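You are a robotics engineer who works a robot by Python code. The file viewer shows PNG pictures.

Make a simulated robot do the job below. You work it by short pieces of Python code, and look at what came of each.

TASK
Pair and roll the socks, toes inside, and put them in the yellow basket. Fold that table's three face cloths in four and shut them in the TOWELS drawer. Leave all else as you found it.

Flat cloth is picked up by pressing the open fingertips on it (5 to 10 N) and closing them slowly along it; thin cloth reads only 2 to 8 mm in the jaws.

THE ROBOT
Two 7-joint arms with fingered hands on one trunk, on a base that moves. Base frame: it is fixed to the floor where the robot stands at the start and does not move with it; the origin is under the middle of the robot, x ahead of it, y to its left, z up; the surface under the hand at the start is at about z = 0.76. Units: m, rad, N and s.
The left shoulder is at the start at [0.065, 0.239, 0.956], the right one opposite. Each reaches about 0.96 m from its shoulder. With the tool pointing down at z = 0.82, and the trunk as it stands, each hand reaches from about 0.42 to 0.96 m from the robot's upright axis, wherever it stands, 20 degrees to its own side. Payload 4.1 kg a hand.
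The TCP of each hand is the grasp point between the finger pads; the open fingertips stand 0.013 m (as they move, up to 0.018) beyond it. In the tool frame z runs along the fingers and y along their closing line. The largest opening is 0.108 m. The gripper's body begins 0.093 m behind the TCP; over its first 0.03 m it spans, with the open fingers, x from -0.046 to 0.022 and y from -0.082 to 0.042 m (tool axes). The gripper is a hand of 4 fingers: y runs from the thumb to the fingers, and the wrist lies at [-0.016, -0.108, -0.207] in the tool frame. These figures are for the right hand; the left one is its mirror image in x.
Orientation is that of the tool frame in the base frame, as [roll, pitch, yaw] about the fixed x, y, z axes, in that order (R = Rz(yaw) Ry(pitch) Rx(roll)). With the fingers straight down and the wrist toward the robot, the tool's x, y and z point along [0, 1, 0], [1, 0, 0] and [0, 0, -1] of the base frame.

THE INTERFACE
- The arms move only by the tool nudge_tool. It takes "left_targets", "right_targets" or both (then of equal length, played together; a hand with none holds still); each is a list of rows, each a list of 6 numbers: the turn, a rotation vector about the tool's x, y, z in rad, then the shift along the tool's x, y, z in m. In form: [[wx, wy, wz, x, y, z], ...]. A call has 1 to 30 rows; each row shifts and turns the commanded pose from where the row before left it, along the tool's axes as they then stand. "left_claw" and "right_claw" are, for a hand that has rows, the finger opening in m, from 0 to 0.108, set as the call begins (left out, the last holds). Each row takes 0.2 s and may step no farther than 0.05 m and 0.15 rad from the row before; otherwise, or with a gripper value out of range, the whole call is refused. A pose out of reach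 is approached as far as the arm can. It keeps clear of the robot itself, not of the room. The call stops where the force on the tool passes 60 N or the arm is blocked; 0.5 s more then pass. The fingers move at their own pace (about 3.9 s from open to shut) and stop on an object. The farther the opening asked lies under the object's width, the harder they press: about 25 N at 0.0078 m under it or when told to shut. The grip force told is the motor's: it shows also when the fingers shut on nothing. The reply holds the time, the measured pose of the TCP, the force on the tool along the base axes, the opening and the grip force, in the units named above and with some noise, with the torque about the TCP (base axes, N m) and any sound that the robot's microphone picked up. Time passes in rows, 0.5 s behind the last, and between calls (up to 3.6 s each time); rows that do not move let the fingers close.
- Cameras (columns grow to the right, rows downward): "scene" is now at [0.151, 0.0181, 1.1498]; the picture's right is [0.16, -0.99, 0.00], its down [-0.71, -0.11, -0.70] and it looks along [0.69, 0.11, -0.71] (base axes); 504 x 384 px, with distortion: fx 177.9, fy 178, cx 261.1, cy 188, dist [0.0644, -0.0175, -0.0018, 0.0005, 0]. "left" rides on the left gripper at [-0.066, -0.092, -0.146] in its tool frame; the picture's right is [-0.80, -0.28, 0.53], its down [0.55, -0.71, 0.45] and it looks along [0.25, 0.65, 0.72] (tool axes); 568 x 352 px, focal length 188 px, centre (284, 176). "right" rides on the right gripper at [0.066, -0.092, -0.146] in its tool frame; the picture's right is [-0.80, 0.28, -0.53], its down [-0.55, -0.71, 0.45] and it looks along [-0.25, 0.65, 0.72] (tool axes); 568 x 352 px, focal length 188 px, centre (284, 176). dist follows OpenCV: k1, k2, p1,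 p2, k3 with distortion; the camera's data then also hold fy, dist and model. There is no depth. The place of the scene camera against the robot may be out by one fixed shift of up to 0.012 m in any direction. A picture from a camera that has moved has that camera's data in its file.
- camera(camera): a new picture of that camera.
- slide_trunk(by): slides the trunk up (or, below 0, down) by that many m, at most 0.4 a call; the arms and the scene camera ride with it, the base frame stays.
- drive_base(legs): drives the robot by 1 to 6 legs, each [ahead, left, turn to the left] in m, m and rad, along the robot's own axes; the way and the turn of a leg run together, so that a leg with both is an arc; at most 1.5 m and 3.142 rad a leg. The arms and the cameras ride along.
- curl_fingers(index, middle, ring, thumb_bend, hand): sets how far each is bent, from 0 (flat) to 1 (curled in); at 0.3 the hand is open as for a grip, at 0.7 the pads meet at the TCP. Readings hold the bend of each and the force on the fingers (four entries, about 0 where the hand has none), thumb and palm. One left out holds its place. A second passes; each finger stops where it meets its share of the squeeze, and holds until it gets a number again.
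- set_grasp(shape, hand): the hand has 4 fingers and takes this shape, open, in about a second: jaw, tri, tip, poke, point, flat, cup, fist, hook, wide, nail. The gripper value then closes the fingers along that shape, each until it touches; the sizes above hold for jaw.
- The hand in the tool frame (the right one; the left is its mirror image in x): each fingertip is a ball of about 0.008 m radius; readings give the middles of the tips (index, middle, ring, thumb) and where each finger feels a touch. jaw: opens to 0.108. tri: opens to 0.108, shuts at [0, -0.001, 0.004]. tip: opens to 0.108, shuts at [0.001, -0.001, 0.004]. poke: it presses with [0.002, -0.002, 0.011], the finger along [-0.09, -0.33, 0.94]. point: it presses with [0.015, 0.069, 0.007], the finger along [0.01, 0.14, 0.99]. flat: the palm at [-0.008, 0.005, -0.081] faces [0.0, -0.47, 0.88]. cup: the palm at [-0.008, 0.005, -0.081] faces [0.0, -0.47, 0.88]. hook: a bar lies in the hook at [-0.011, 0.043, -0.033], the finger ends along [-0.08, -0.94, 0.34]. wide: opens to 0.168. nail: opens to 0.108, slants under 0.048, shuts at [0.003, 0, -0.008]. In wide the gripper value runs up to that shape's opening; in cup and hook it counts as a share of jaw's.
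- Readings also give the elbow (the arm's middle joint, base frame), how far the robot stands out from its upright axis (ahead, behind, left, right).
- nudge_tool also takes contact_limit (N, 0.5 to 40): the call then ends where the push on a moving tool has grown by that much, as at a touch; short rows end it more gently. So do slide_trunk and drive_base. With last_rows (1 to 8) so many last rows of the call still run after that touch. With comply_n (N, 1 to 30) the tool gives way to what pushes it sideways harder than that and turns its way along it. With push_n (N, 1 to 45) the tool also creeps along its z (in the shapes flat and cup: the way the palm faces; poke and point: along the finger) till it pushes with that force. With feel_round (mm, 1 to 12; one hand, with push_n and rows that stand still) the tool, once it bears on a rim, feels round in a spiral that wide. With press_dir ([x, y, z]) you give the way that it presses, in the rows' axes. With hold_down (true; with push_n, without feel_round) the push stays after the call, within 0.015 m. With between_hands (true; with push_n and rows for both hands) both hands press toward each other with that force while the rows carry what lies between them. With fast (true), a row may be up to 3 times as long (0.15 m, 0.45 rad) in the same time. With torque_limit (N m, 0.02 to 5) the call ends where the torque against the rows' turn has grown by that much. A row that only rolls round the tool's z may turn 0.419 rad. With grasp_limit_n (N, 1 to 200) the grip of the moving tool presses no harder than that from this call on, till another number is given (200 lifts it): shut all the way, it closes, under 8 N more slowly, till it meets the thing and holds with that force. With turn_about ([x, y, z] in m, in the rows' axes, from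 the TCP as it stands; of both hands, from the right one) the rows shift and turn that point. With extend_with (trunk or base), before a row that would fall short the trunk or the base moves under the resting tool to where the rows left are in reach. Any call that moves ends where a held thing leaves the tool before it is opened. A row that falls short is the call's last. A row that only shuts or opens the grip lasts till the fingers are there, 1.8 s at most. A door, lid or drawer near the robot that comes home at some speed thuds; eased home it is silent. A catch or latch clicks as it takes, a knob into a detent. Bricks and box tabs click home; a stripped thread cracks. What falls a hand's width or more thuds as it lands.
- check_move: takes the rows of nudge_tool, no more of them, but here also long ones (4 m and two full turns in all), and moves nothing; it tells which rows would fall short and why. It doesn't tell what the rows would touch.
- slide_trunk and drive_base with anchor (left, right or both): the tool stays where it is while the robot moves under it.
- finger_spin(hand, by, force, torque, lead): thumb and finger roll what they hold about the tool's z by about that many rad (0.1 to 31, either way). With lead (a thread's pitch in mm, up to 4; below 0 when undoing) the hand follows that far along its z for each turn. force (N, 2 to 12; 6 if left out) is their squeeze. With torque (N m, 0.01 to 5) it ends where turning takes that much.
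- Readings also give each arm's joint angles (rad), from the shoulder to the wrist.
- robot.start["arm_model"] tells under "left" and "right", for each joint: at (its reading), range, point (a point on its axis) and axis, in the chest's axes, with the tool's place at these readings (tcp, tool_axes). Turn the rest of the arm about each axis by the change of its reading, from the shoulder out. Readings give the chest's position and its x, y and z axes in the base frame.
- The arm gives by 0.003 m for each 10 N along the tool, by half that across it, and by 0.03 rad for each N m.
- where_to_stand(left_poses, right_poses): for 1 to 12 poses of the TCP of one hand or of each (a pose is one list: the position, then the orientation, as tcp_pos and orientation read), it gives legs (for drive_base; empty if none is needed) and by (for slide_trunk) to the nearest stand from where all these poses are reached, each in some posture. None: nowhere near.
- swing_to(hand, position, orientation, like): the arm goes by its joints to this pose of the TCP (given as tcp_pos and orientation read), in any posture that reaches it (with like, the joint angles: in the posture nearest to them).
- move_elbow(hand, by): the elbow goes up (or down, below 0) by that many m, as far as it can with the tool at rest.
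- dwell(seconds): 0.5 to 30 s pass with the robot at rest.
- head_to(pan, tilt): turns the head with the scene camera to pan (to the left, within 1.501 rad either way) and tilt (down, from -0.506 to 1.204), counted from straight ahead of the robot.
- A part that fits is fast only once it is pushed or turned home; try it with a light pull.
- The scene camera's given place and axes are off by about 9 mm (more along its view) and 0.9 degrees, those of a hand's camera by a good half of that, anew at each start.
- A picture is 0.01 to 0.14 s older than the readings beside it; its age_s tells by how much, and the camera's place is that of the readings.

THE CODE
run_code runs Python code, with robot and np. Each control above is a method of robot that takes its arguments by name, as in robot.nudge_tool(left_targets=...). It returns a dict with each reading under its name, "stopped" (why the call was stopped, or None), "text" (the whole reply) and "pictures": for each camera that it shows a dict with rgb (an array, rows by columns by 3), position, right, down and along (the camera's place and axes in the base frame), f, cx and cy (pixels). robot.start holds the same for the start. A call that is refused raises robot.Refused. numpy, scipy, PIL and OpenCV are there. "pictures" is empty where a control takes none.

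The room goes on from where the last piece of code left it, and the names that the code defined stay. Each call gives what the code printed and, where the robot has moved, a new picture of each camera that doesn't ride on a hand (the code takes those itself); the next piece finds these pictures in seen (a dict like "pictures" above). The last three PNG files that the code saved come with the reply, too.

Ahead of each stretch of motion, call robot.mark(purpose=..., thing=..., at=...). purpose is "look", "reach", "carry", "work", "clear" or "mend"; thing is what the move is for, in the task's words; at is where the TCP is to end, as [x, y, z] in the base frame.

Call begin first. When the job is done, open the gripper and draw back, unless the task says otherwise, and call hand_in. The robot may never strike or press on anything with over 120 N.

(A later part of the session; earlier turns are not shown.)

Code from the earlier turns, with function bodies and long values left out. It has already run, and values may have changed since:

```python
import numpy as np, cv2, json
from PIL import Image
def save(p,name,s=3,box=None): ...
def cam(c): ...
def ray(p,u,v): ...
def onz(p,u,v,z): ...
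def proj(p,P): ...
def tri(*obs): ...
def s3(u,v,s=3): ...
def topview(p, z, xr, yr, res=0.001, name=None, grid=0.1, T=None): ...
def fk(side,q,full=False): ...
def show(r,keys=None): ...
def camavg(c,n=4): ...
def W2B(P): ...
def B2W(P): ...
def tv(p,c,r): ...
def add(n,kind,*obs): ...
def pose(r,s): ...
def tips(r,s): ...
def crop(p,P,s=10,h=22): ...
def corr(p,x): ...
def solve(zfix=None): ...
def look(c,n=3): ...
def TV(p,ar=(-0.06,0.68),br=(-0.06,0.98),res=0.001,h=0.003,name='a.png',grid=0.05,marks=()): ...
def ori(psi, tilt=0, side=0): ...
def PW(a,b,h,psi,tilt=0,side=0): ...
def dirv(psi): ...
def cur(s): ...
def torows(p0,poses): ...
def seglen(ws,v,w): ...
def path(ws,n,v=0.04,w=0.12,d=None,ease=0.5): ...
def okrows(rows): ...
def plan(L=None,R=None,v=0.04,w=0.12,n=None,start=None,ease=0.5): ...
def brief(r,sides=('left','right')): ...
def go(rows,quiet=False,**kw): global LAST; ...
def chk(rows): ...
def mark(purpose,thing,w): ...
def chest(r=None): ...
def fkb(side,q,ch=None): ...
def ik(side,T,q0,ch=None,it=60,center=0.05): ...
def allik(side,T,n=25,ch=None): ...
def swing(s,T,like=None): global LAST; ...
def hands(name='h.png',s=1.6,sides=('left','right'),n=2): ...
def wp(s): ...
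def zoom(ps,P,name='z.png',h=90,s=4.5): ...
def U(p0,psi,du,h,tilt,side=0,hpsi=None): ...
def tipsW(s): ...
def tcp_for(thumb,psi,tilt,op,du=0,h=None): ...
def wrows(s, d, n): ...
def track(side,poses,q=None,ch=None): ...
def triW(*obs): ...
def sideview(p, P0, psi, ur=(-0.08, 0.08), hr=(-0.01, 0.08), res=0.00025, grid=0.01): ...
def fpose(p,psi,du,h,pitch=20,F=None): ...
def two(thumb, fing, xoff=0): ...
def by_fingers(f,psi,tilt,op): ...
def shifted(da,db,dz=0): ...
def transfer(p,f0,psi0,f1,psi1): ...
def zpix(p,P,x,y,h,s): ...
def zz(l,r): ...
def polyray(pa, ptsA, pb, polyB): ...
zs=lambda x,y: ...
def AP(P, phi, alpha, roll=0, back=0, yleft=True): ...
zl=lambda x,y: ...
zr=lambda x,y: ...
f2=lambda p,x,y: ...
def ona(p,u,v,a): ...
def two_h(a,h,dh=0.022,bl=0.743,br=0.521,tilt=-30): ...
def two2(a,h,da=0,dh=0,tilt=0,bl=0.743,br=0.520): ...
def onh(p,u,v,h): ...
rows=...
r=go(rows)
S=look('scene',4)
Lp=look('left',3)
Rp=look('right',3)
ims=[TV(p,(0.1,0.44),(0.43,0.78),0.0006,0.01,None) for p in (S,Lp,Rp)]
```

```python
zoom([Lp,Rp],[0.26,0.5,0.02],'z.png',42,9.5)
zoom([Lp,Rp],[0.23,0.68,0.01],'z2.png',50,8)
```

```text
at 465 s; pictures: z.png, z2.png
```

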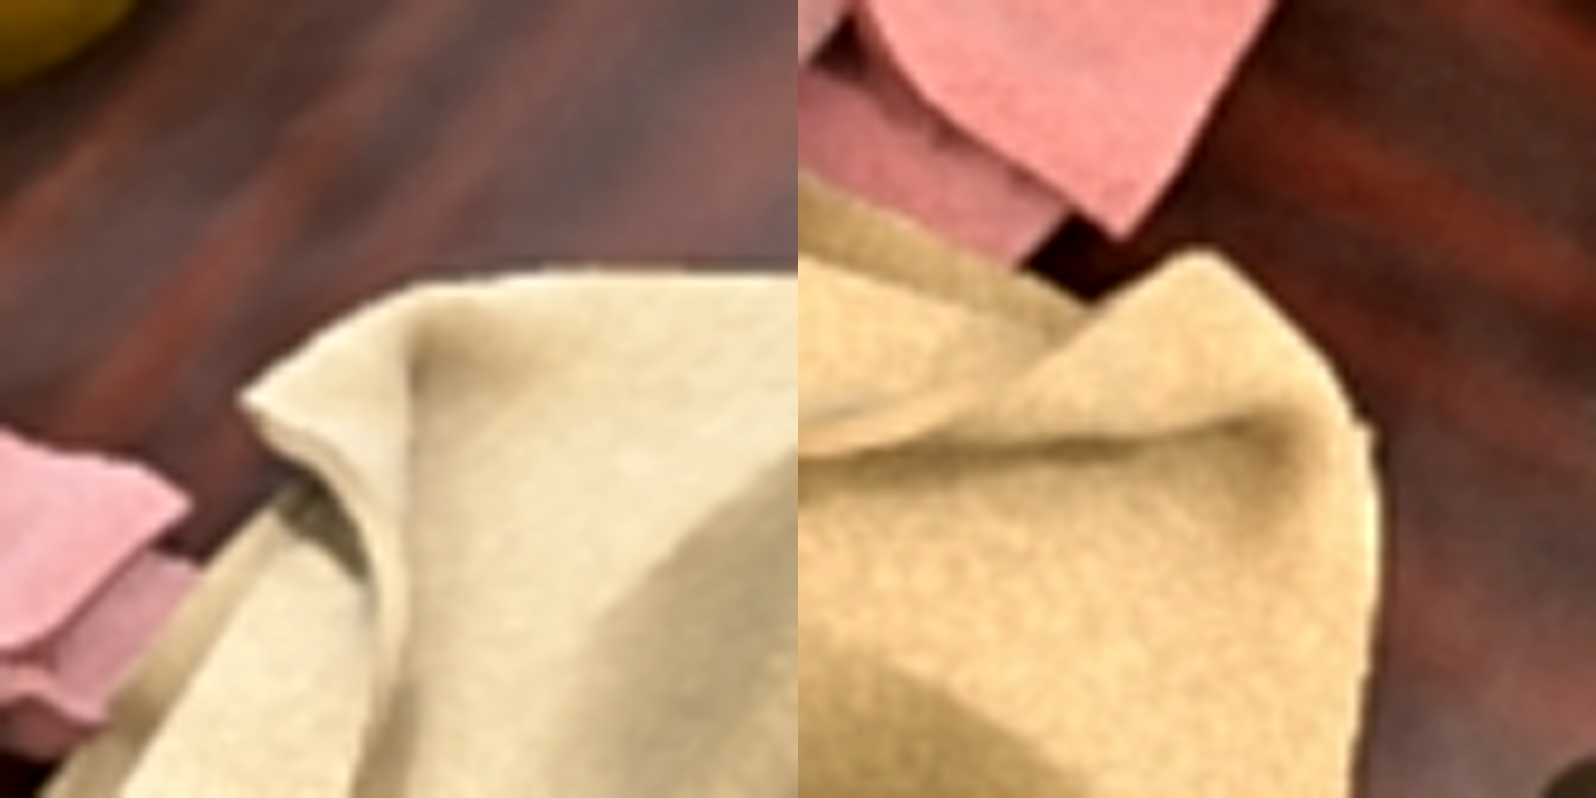

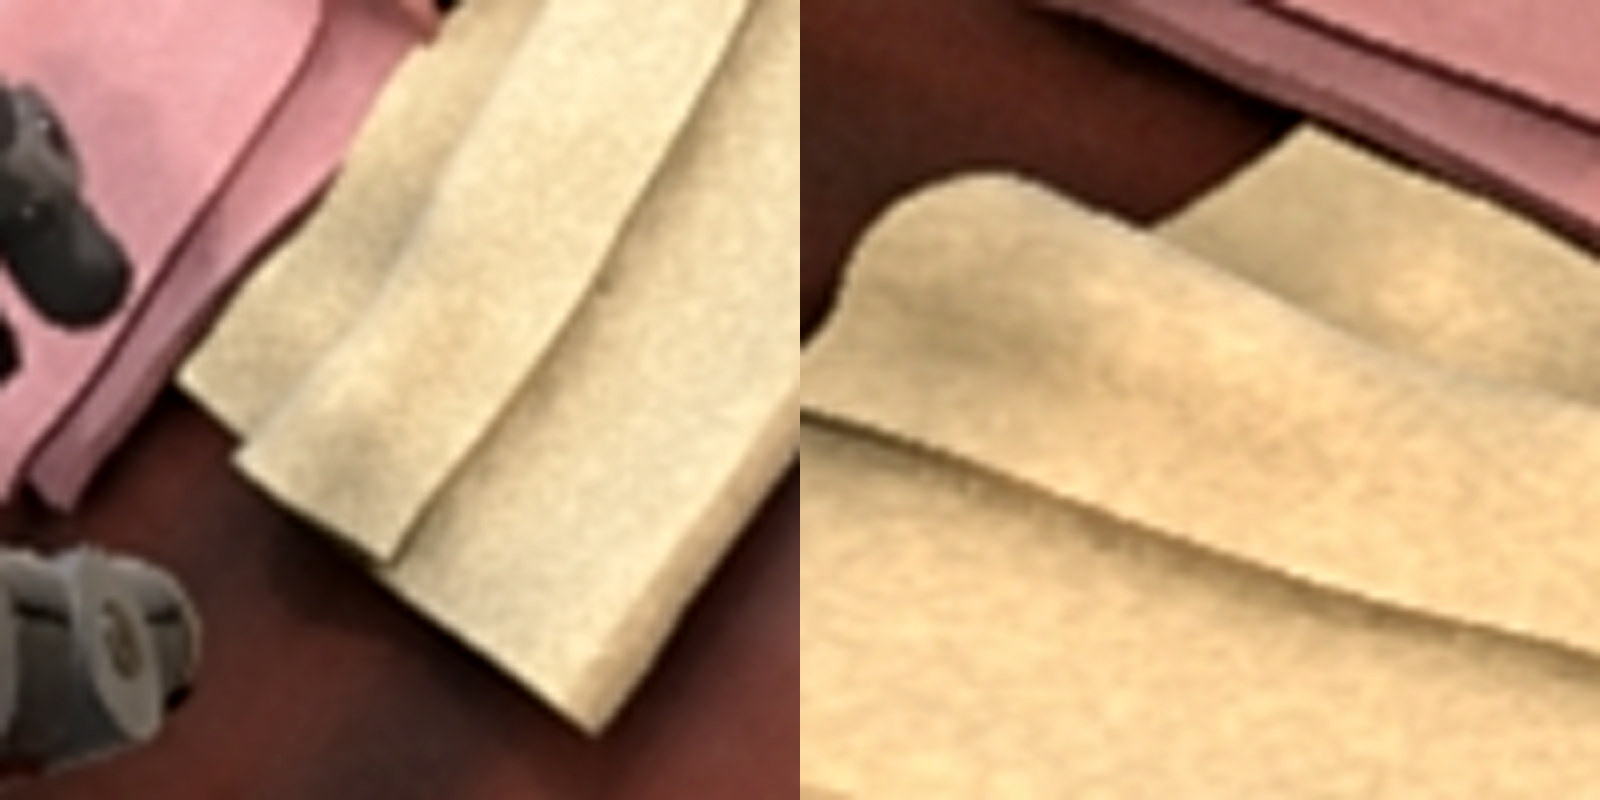

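```python
C=[0.23,0.68,0.01]
zl=lambda x,y: zpix(Lp,C,x,y,50,8); zr=lambda x,y: zpix(Rp,C,x-800,y,50,8)
print('hem corner',triW(zl(390,558),f2(Rp,15,303)))
print('loop end',triW(zl(235,455),zr(930,185)))
print('fold corner',onh(*zl(595,730),0.012))
eL=[zl(*q) for q in [(390,558),(480,440),(600,260),(680,120),(750,0)]]
eR=[f2(Rp,*q) for q in [(15,303),(70,323),(130,345),(200,360),(280,380),(340,392),(400,385)]]
for x in polyray(Lp,eL,Rp,eR): print('edge',x)
C=[0.26,0.5,0.02]
zl=lambda x,y: zpix(Lp,C,x,y,42,9.5); zr=lambda x,y: zpix(Rp,C,x-798,y,42,9.5)
print('right corner',triW(zl(243,402),zr(1205,252)))
print(onh(Lp,300,0,0.005))
```

```text
hem corner (array([0.2082, 0.704 , 0.0178]), [0.0006, 0.0006])
loop end (array([0.2361, 0.7063, 0.0301]), [0.0023, 0.0023])
fold corner [0.1668 0.7055 0.012 ]
edge (array([0.2085, 0.7041, 0.0185]), 1.4)
edge (array([0.202 , 0.6799, 0.029 ]), 0.2)
edge (array([0.1935, 0.6486, 0.0468]), 0.3)
edge (array([0.202 , 0.6192, 0.039 ]), 0.1)
edge (array([0.2029, 0.5968, 0.0425]), 0.2)
right corner (array([0.2835, 0.509 , 0.0257]), [0.0003, 0.0003])
[ 1.1199 -0.1643  0.005 ]
at 465 s; pictures: none, as the robot has not moved
```

```python
def thumb_at(a,b,h,psi,tilt,op,side='left'):
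    R=ori(psi,tilt); t=np.array([0.002 if side=='left' else -0.002,-(op/2+0.008),0.0025])
    return (W2B([a,b,h])-R@t,R)
mark('mend','yellow face cloth',[0.32,0.672,0.04])
op=0.045
rows=plan(L=[thumb_at(0.175,0.68,0.06,-8,-25,op),thumb_at(0.186,0.672,0.0205,0,-32,op)],v=0.025); chk(rows)
r=go(rows,left_claw=op); print(tipsW('left').round(4))
Rp=look('right',2); save(Rp,'r0.png',2)
rows=plan(L=[thumb_at(0.21,0.672,0.0185,0,-32,op),thumb_at(0.27,0.672,0.0195,0,-32,op),thumb_at(0.30,0.672,0.024,0,-32,op),thumb_at(0.305,0.675,0.06,0,-28,op)],v=0.012); chk(rows)
r=go(rows); print(tipsW('left').round(4))
Lp=look('left',3); Rp=look('right',3); save(Lp,'l.png',2); save(Rp,'r.png',2)
```

```text
6 rows: every row is in reach
left fingertips at the last pose, as now bent (base frame): [[0.941, 0.735, 0.827], [0.944, 0.754, 0.827], [0.946, 0.772, 0.83], [0.903, 0.751, 0.803]]
t 466.8 stopped: None
  left W [0.2109 0.6697 0.039 ] psi 0.1 tilt -32.1 side 0.1 F [1.1, -1.8, 0.5] open 0.0423 grip 0.1 ff [0.0, 0.1, 0.1, 0.1, 0.0, 0.0] q [0.7, 0.56, -1.16, 1.78, -0.35, -1.25, 1.5]
  extra {"left joints allow a turn about the tool's z of": [4.538, -1.571], 'stops so far': 1}
[[0.2381 0.66   0.0513]
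 [0.2382 0.6797 0.0524]
 [0.2367 0.6974 0.0543]
 [0.1866 0.6727 0.0198]]
13 rows: every row is in reach
left fingertips at the last pose, as now bent (base frame): [[1.067, 0.717, 0.866], [1.07, 0.736, 0.866], [1.072, 0.754, 0.869], [1.015, 0.738, 0.838]]
t 469.7 stopped: None
  left W [0.3306 0.6726 0.0762] psi -0.0 tilt -27.8 side -0.1 F [1.1, -1.8, 0.2] open 0.0444 grip 0.2 ff [0.0, 0.0, 0.0, 0.1, 0.1, 0.0] q [0.92, 0.51, -1.1, 1.47, -0.06, -1.07, 1.41]
  extra {"left joints allow a turn about the tool's z of": [2.443, -1.571], 'stops so far': 1}
[[0.3587 0.6629 0.0864]
 [0.3588 0.6826 0.0874]
 [0.3576 0.7003 0.0894]
 [0.3049 0.6756 0.0589]]
at 470 s; pictures: scene, r0.png, l.png, r.png
```

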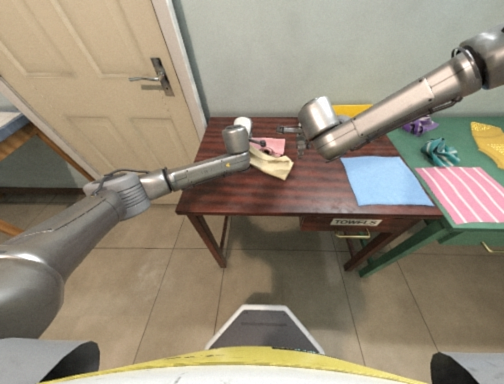

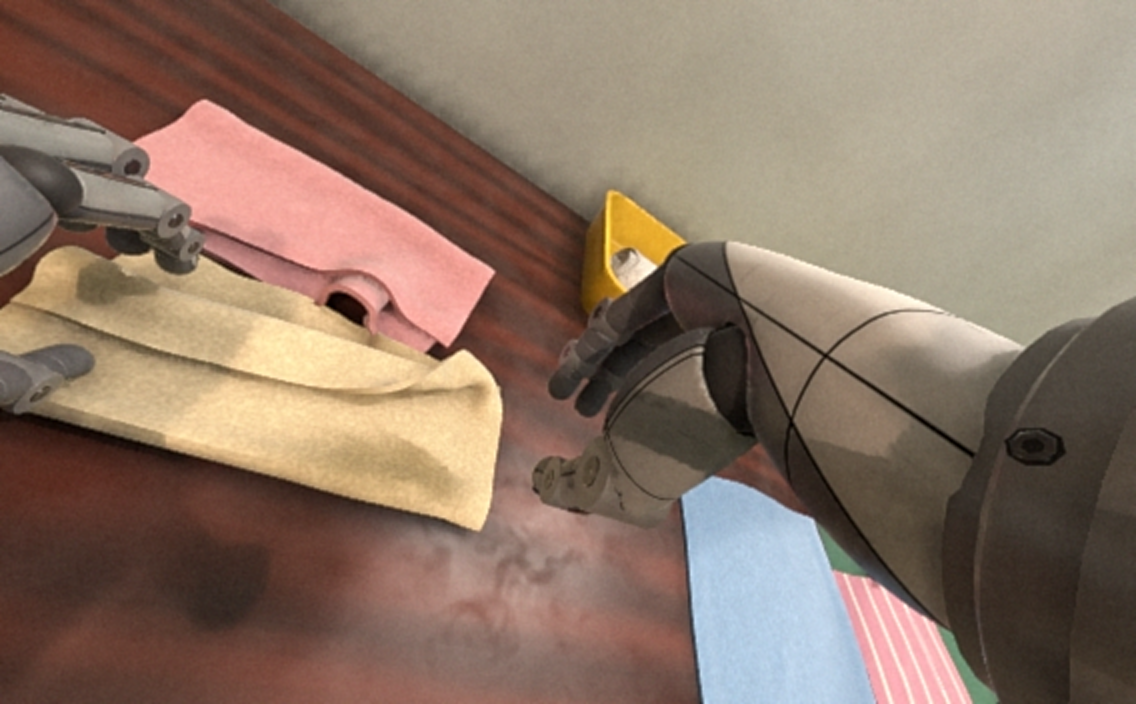

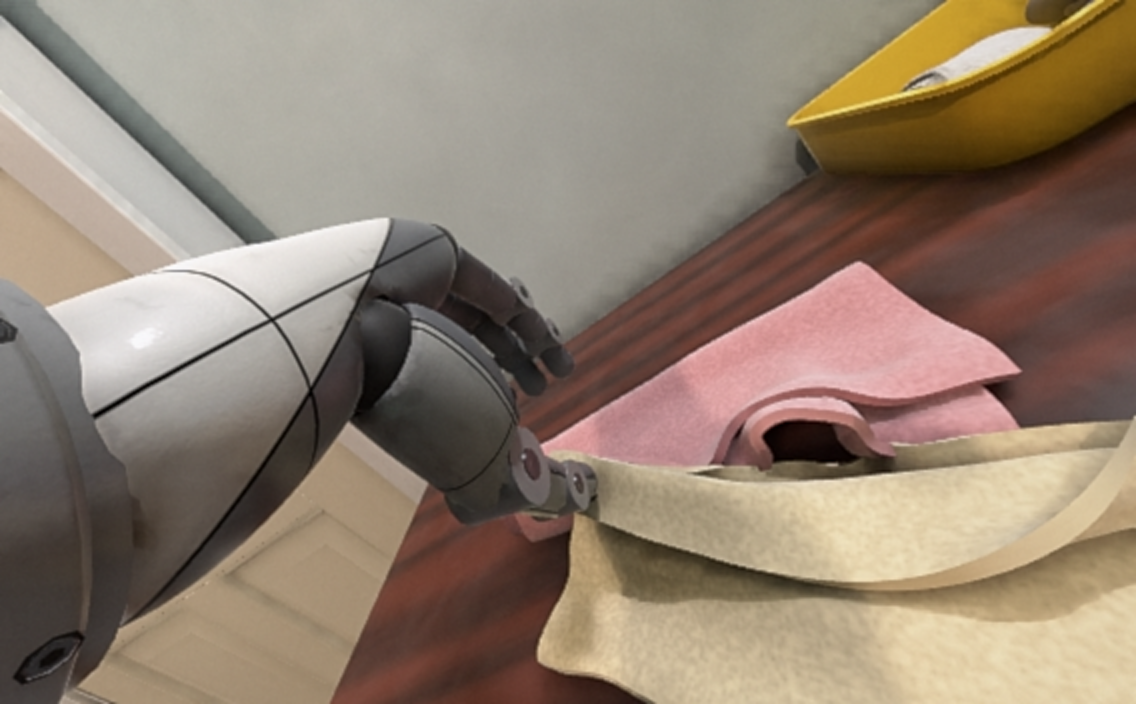

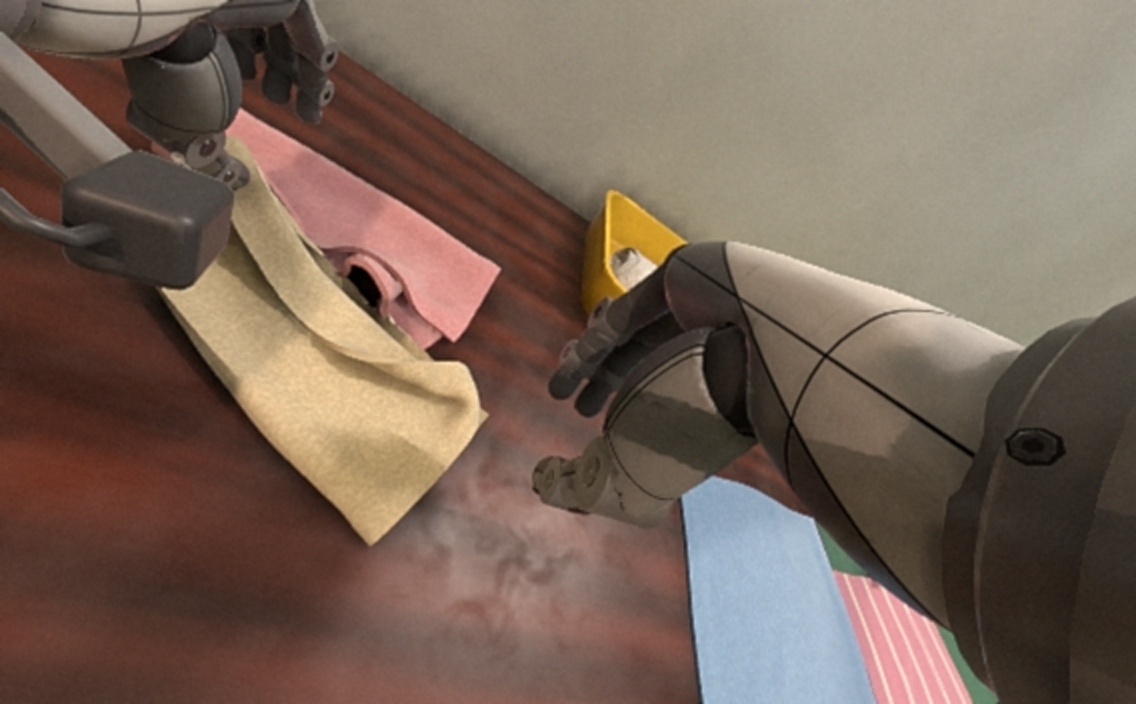

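```python
S=look('scene',6); Lp=look('left',4); Rp=look('right',4)
zoom([Lp,Rp],tipsW('left')[3],'z.png',45,9)
save(Rp,'r.png',8,(150,145,270,280))
ims=[TV(p,(0.1,0.44),(0.43,0.78),0.0006,0.01,None) for p in (S,Lp,Rp)]
Image.fromarray(np.hstack(ims)).save('a.png')
```

```text
at 470 s; pictures: z.png, r.png, a.png
```

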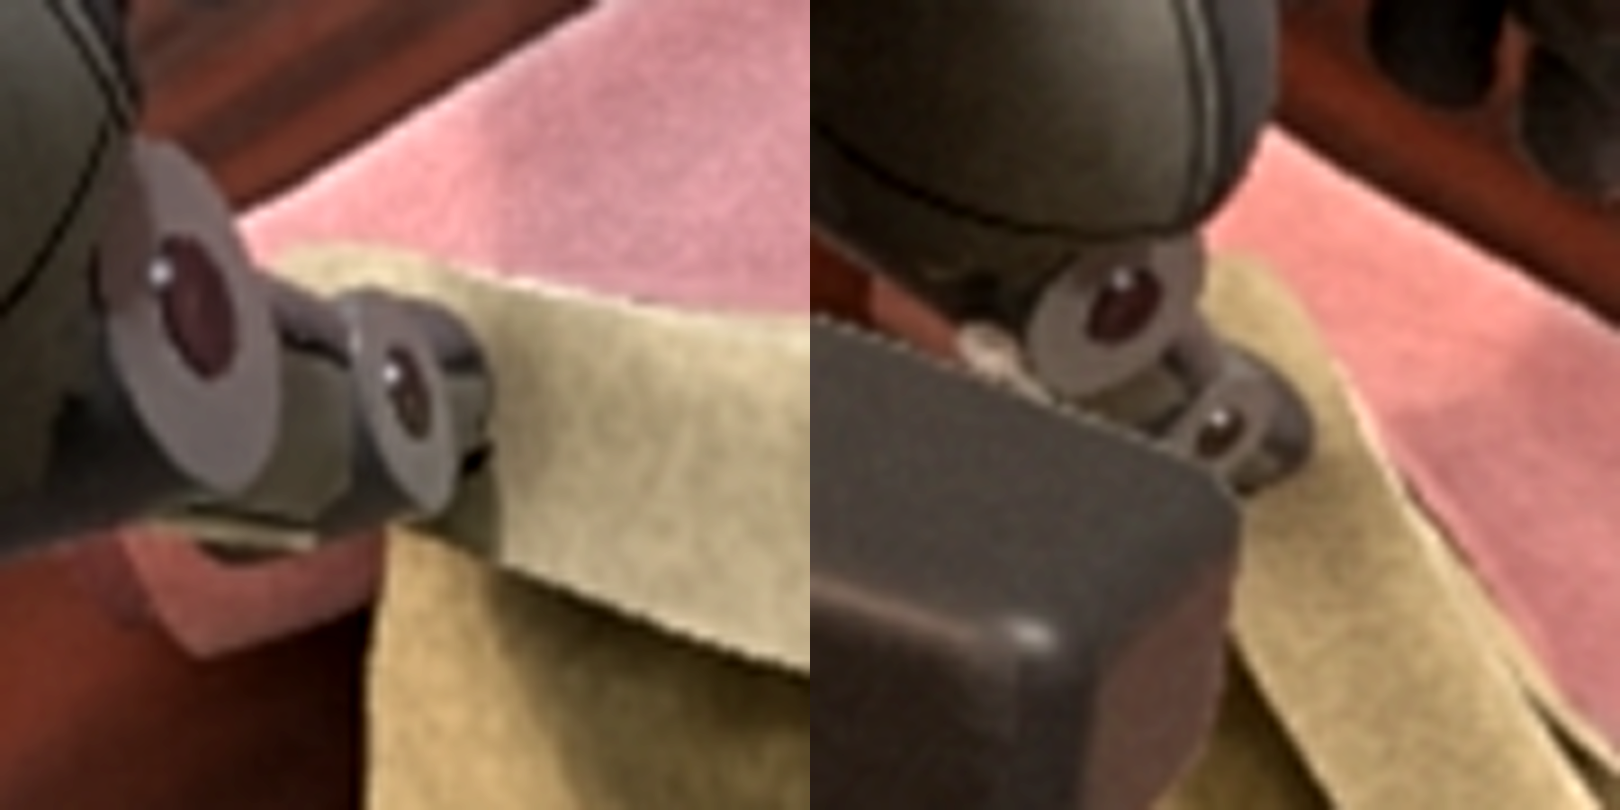

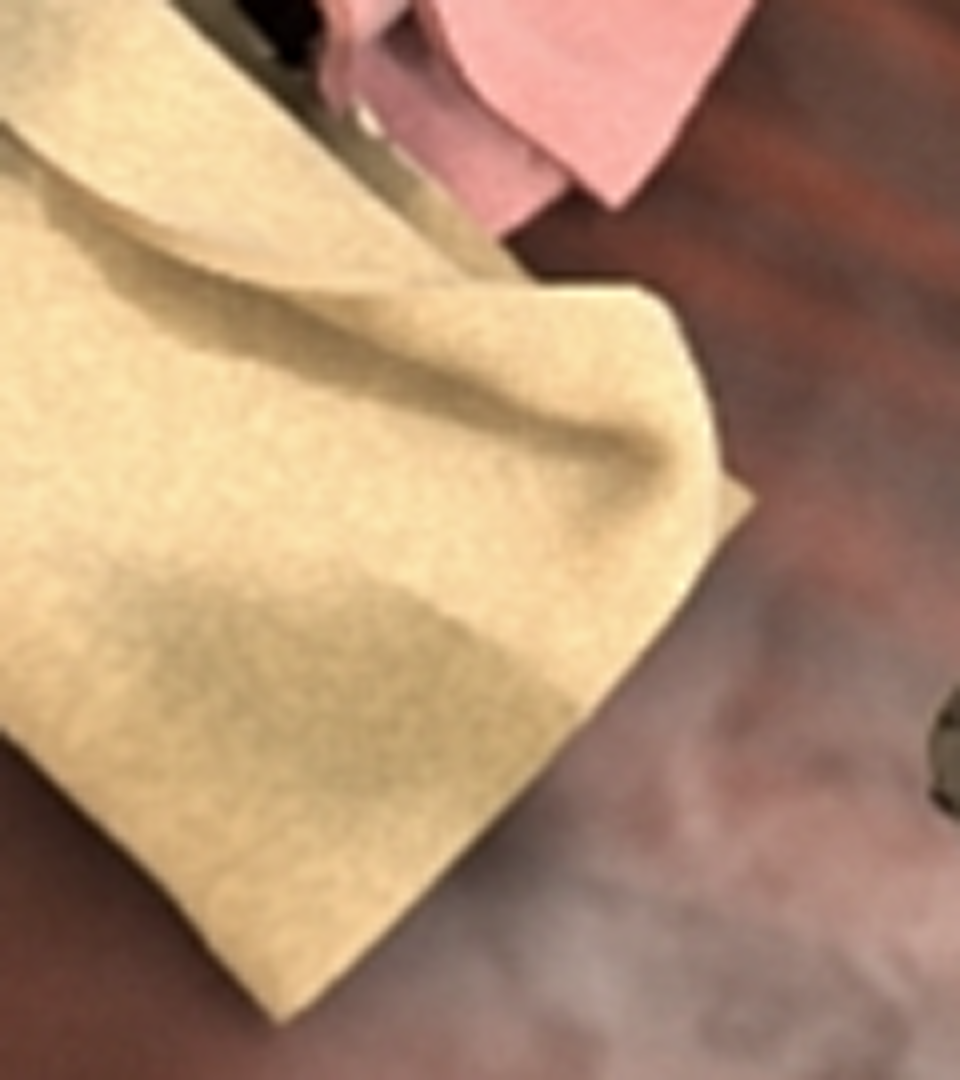

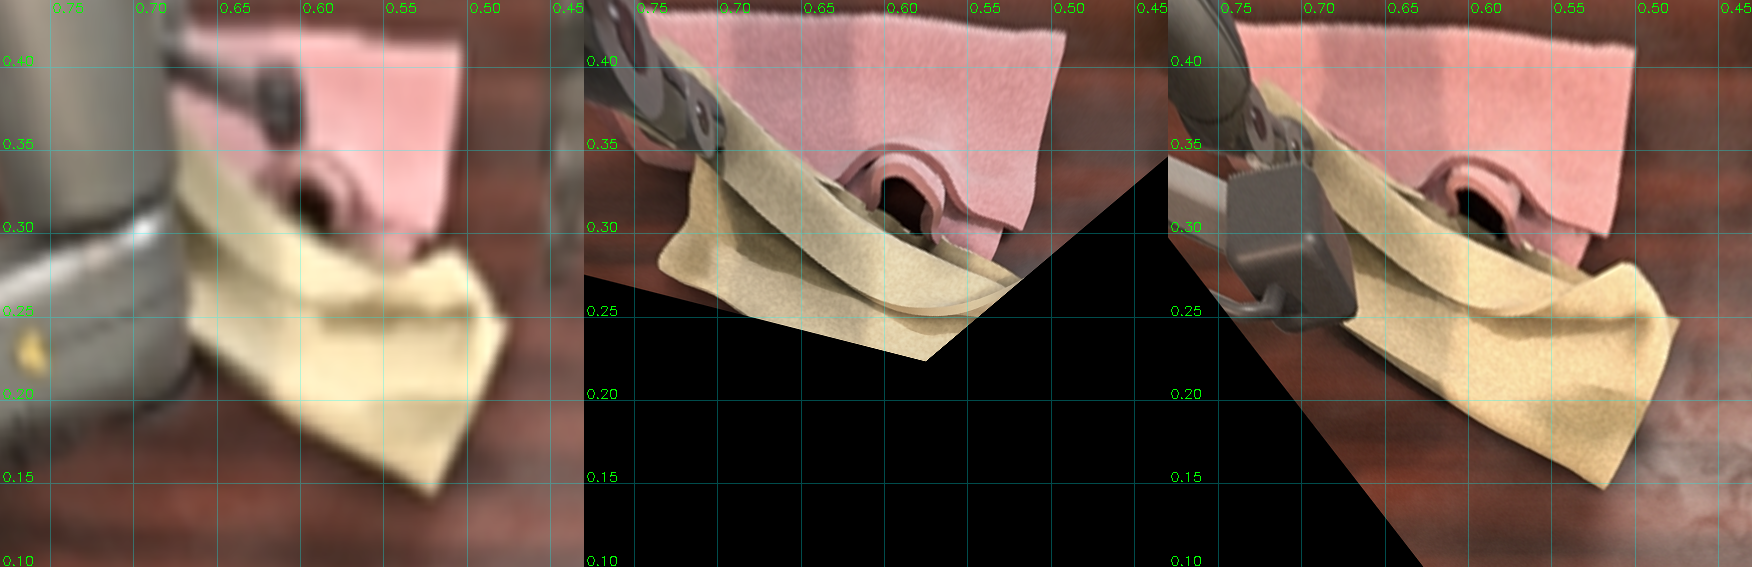

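```python
mark('mend','yellow face cloth',[0.24,0.70,0.09])
rows=plan(L=[PW(0.315,0.68,0.098,0,-30),PW(0.235,0.70,0.10,0,-35)],R=[PW(0.22,0.47,0.11,10,-3),PW(0.25,0.47,0.10,35,0)],v=0.025); chk(rows)
r=go(rows,left_claw=0.04,right_claw=0.035)
S=look('scene',4); Lp=look('left',4); Rp=look('right',4)
save(Lp,'l.png',2); save(Rp,'r.png',2)
```

```text
7 rows: every row is in reach
left fingertips at the last pose, as now bent (base frame): [[0.975, 0.76, 0.893], [0.978, 0.779, 0.893], [0.98, 0.797, 0.895], [0.928, 0.78, 0.859]]
right fingertips at the last pose, as now bent (base frame): [[0.944, 0.562, 0.875], [0.952, 0.546, 0.875], [0.96, 0.53, 0.879], [0.906, 0.534, 0.876]]
t 472.1 stopped: None
  left W [0.2353 0.7007 0.1001] psi -0.0 tilt -34.8 side -0.2 F [0.1, -0.9, 0.6] open 0.0406 grip 0.0 ff [0.0, 0.0, 0.0, 0.0, 0.0, 0.0] q [0.77, 0.66, -1.11, 1.86, -0.28, -1.25, 1.48]
  right W [0.25   0.471  0.1007] psi 35.1 tilt -0.1 side -0.1 F [-0.3, 0.1, -1.0] open 0.0351 grip 0.1 ff [0.0, 0.0, 0.1, 0.0, 0.0, 0.1] q [1.83, 0.8, -2.33, 1.68, 0.79, -0.15, 1.41]
  extra {"left joints allow a turn about the tool's z of": [6.283, -1.92], "right joints allow a turn about the tool's z of": [2.793, -1.571], 'stops so far': 1}
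at 472 s; pictures: scene, l.png, r.png
```

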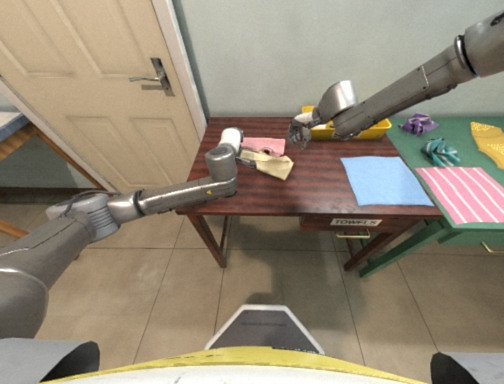

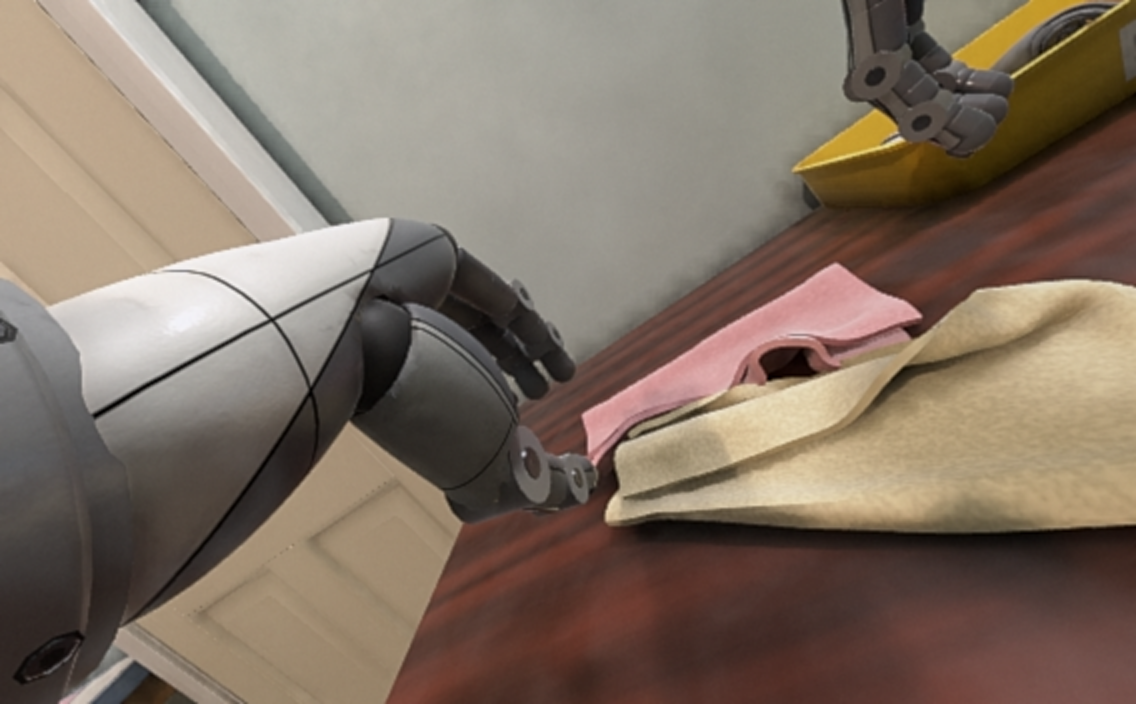

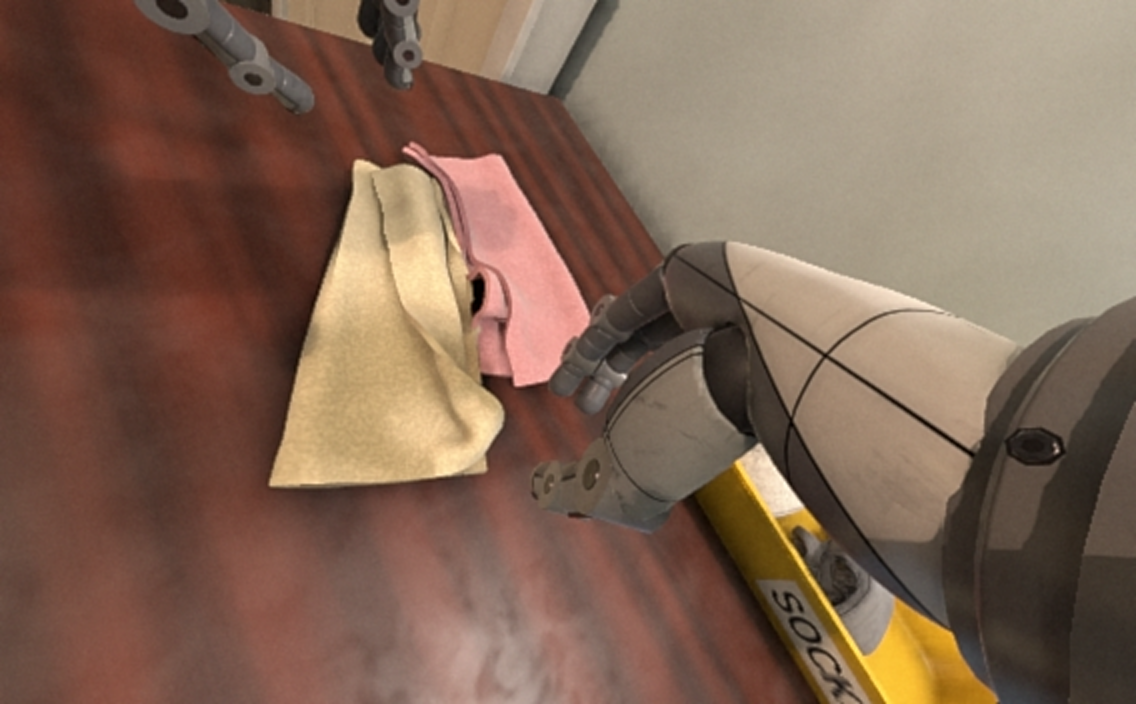

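```python
save(Lp,'l.png',5.5,(290,120,568,280)); save(Rp,'r.png',6,(125,65,285,255))
ims=[TV(p,(0.1,0.46),(0.43,0.78),0.0006,0.01,None) for p in (S,Lp,Rp)]
Image.fromarray(np.hstack(ims)).save('a.png')
```

```text
at 472 s; pictures: l.png, r.png, a.png
```

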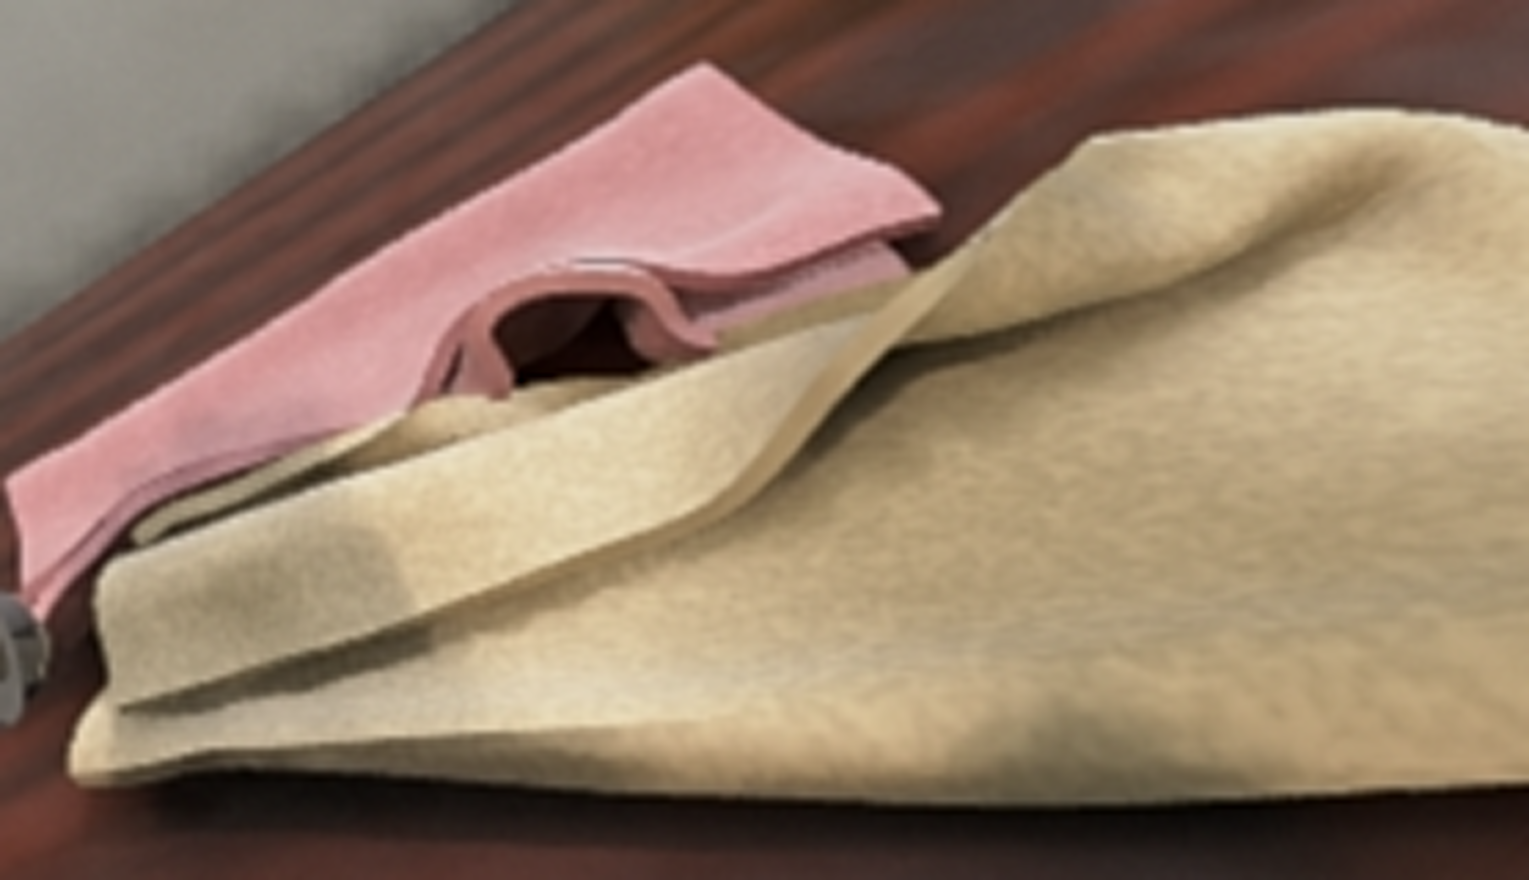

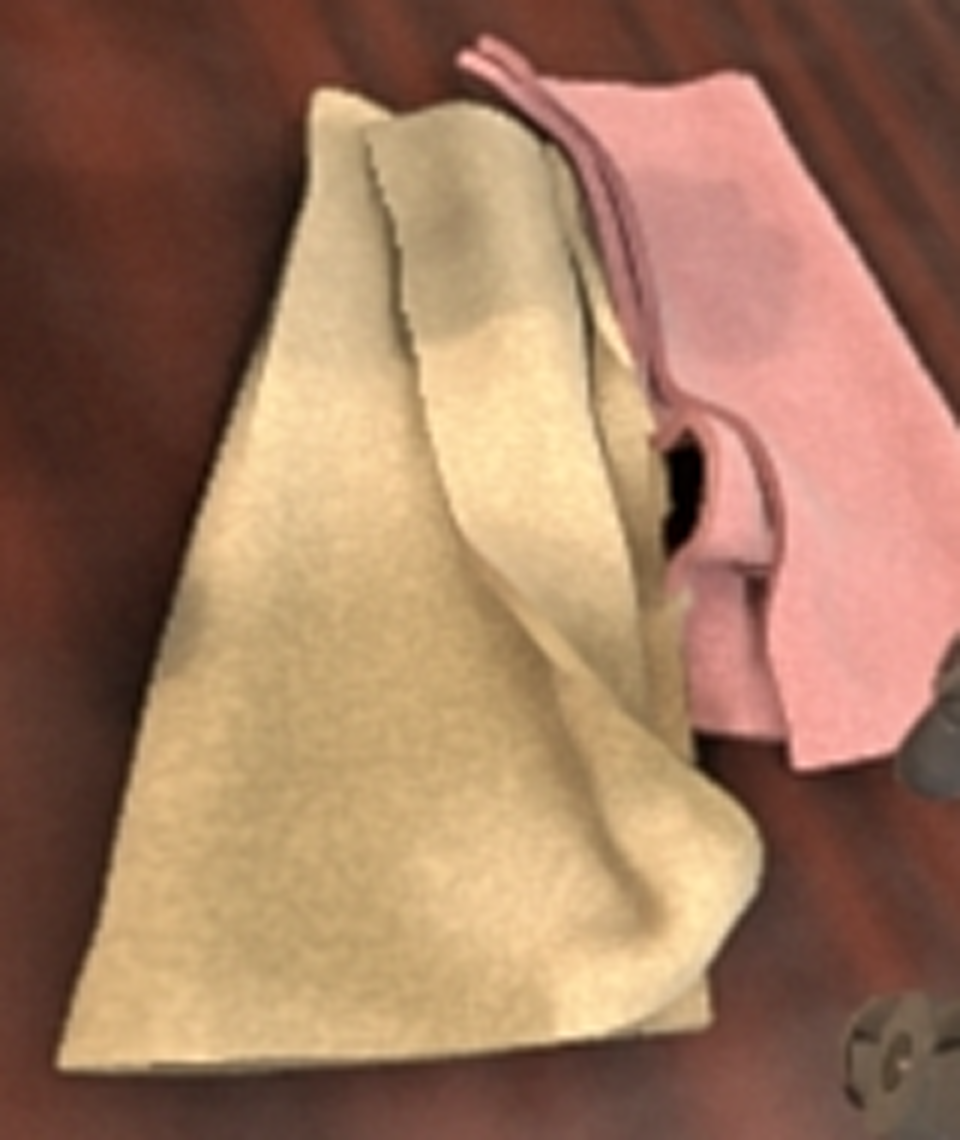

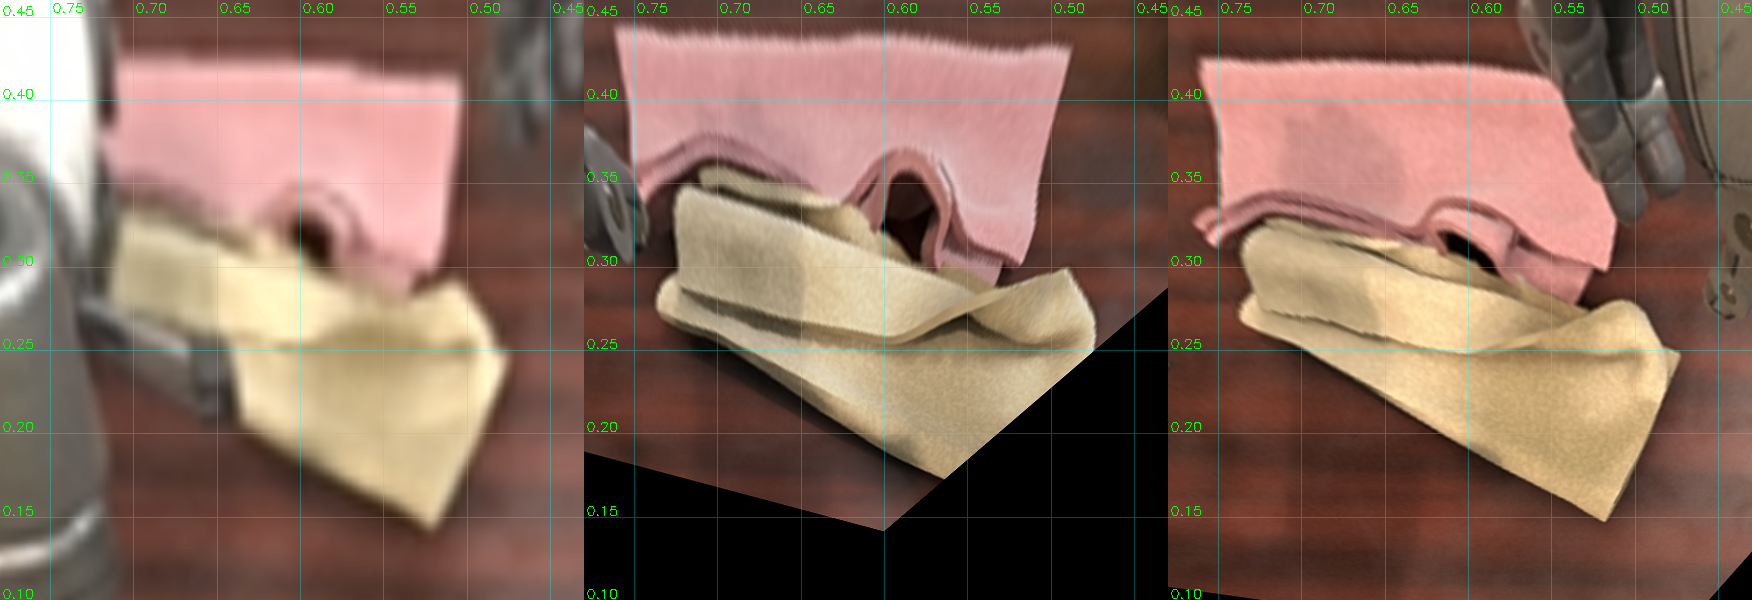

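```python
zl=lambda x,y:(Lp,290+(x+.5)/5.5-.5,120+(y+.5)/5.5-.5); zr=lambda x,y:(Rp,125+(x+.5)/6-.5,65+(y+.5)/6-.5)
print('hem corner',triW(zl(118,710),zr(368,130)))
print('loop',triW(zl(100,575),zr(470,103)))
print('fold end',triW(zl(72,760),zr(315,95)))
print('pinkBL',triW(zl(38,618),zr(462,62)))
eL=[zl(*q) for q in [(118,710),(260,665),(420,615),(560,560),(700,505),(790,420),(870,330),(960,255),(1090,138)]]
eR=[zr(*q) for q in [(368,130),(400,260),(420,370),(445,490),(475,550),(560,660),(640,730),(700,775),(755,825),(765,870)]]
for x in polyray(Lp,eL,Rp,eR): print('edge',x)
tL=[zl(*q) for q in [(120,560),(280,490),(500,425),(700,360),(860,320)]]
tR=[zr(*q) for q in [(520,125),(560,200),(585,330),(600,470),(630,580),(645,700)]]
for x in polyray(Lp,tL,Rp,tR): print('roll',x)
```

```text
hem corner (array([0.2716, 0.7153, 0.0194]), [0.0016, 0.0016])
loop (array([0.289 , 0.7044, 0.0403]), [0.0019, 0.0019])
fold end (array([0.2634, 0.7275, 0.0192]), [0.0023, 0.0023])
pinkBL (array([0.298 , 0.7269, 0.0335]), [0.0018, 0.0018])
edge (array([0.2727, 0.7164, 0.0203]), 2.2)
edge (array([0.263 , 0.6818, 0.0208]), 0.3)
edge (array([0.2551, 0.6487, 0.02  ]), 0.1)
edge (array([0.2481, 0.6225, 0.0223]), 0.1)
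edge (array([0.2424, 0.5995, 0.024 ]), 0.1)
edge (array([0.2377, 0.5831, 0.0345]), 0.2)
edge (array([0.2343, 0.5692, 0.0447]), 0.1)
edge (array([0.2357, 0.554 , 0.0477]), 0.1)
edge (array([0.2494, 0.5247, 0.0447]), 0.0)
roll (array([0.3038, 0.7036, 0.0344]), 0.8)
roll (array([0.2974, 0.661 , 0.033 ]), 0.3)
roll (array([0.2834, 0.6147, 0.0289]), 0.1)
roll (array([0.2737, 0.579 , 0.0264]), 0.2)
roll (array([0.2682, 0.5547, 0.0216]), 0.1)
at 472 s; pictures: none, as the robot has not moved
```

```python
def BK(Q,psi,tilt,back,side=0):
    R=ori(psi,tilt,side); return (W2B(Q)-R[:,2]*(back+0.004),R)
Q=np.array([0.251,0.542,0.0365])
mark('reach','yellow face cloth',Q)
rows=plan(R=[BK(Q+[0,-0.02,0.01],22,-25,0.065),BK(Q,18,-38,0.035)],v=0.025); chk(rows)
r=go(rows,right_claw=0.022); print(tipsW('right').round(4))
Lp=look('left',3); Rp=look('right',3); zoom([Lp,Rp],Q,'z.png',70,5.7)
```

```text
7 rows: every row is in reach
right fingertips at the last pose, as now bent (base frame): [[0.937, 0.623, 0.858], [0.94, 0.605, 0.858], [0.941, 0.587, 0.862], [0.898, 0.607, 0.827]]
t 474.0 stopped: None
  right W [0.2281 0.5347 0.0666] psi 17.9 tilt -37.9 side -0.2 F [-0.9, -0.6, -0.5] open 0.0212 grip 0.0 ff [0.1, 0.0, 0.1, 0.1, 0.0, 0.0] q [1.08, 0.82, -1.64, 1.77, -0.44, -0.93, 2.0]
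  extra {"right joints allow a turn about the tool's z of": [1.222, -5.934], 'stops so far': 1}
[[0.2427 0.5492 0.0745]
 [0.2465 0.5303 0.0749]
 [0.2521 0.5132 0.0792]
 [0.2159 0.5298 0.0522]]
at 474 s; pictures: scene, z.png
```

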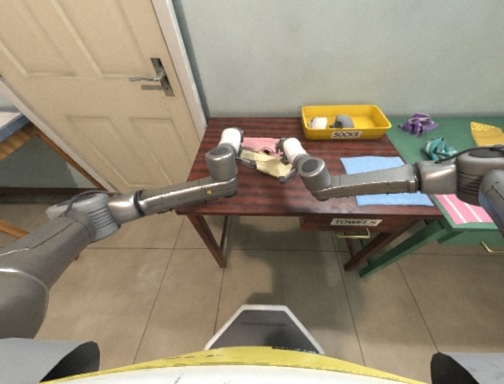

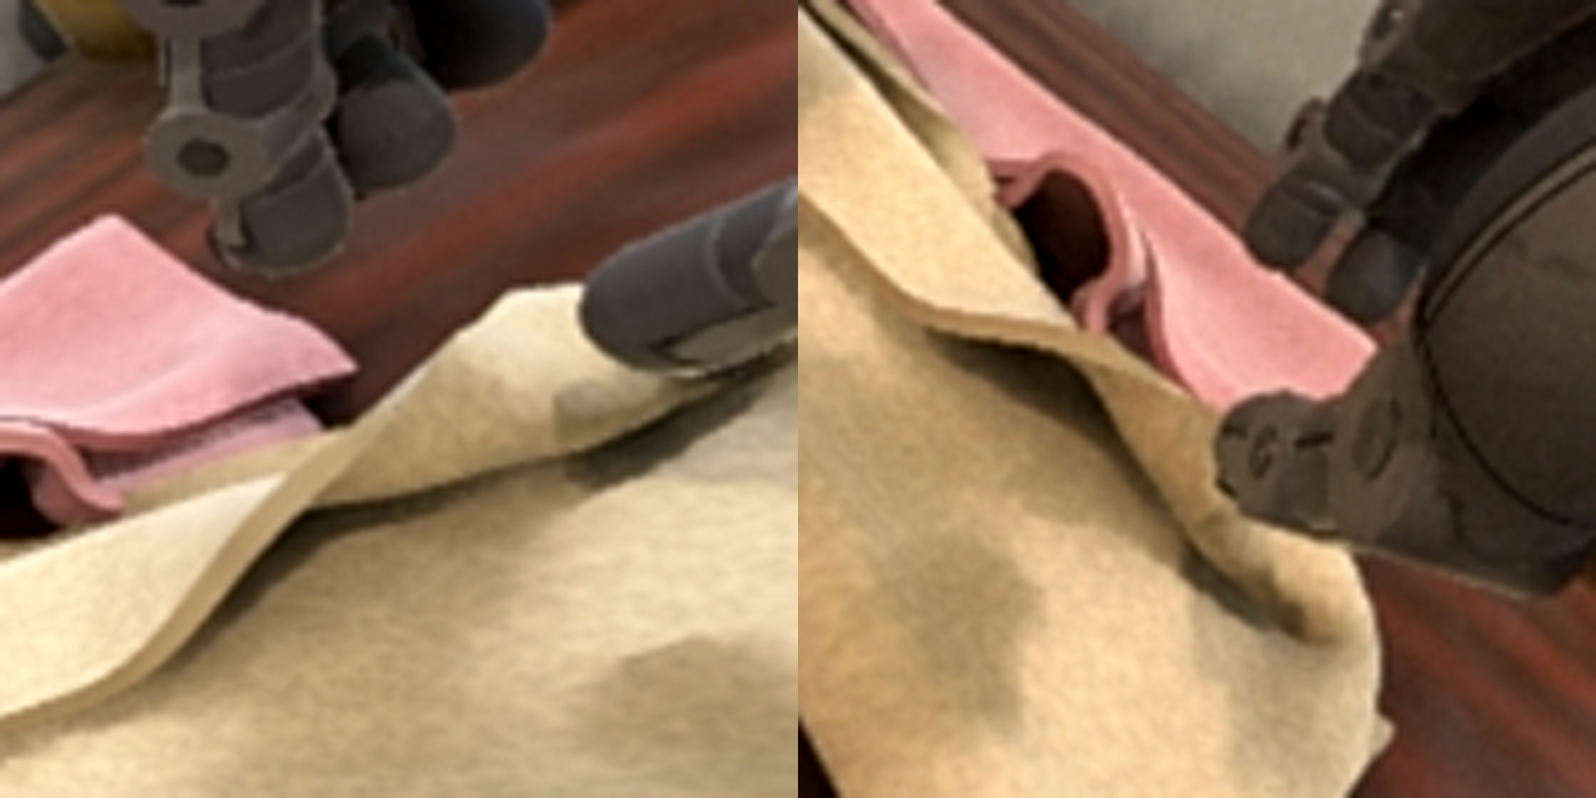

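```python
def overlay(ps,P,pts,name,h=70,s=5.7):
    ims=[]
    for p in ps:
        hh=h if p['name']!='scene' else int(h/2.5); k=h*s/hh
        c=proj(p,W2B(P))[0].round().astype(int); c=np.clip(c,hh,[p['rgb'].shape[1]-hh,p['rgb'].shape[0]-hh])
        im=cv2.resize(p['rgb'][c[1]-hh:c[1]+hh,c[0]-hh:c[0]+hh],(int(2*h*s),)*2,interpolation=cv2.INTER_CUBIC).copy()
        for q in pts:
            u=(proj(p,W2B(q))[0]-(c-hh)+.5)*k-.5; cv2.circle(im,(int(u[0]),int(u[1])),4,(0,0,255),-1)
        ims.append(im)
    Image.fromarray(np.hstack(ims)).save(name)
overlay([Lp,Rp],Q,[[0.2481,0.6225,0.0223],[0.2424,0.5995,0.024],[0.2377,0.5831,0.0345],[0.2343,0.5692,0.0447],[0.2357,0.554,0.0477],[0.2494,0.5247,0.0447]]+list(tipsW('right')),'z.png')
```

```text
at 474 s; pictures: z.png
```

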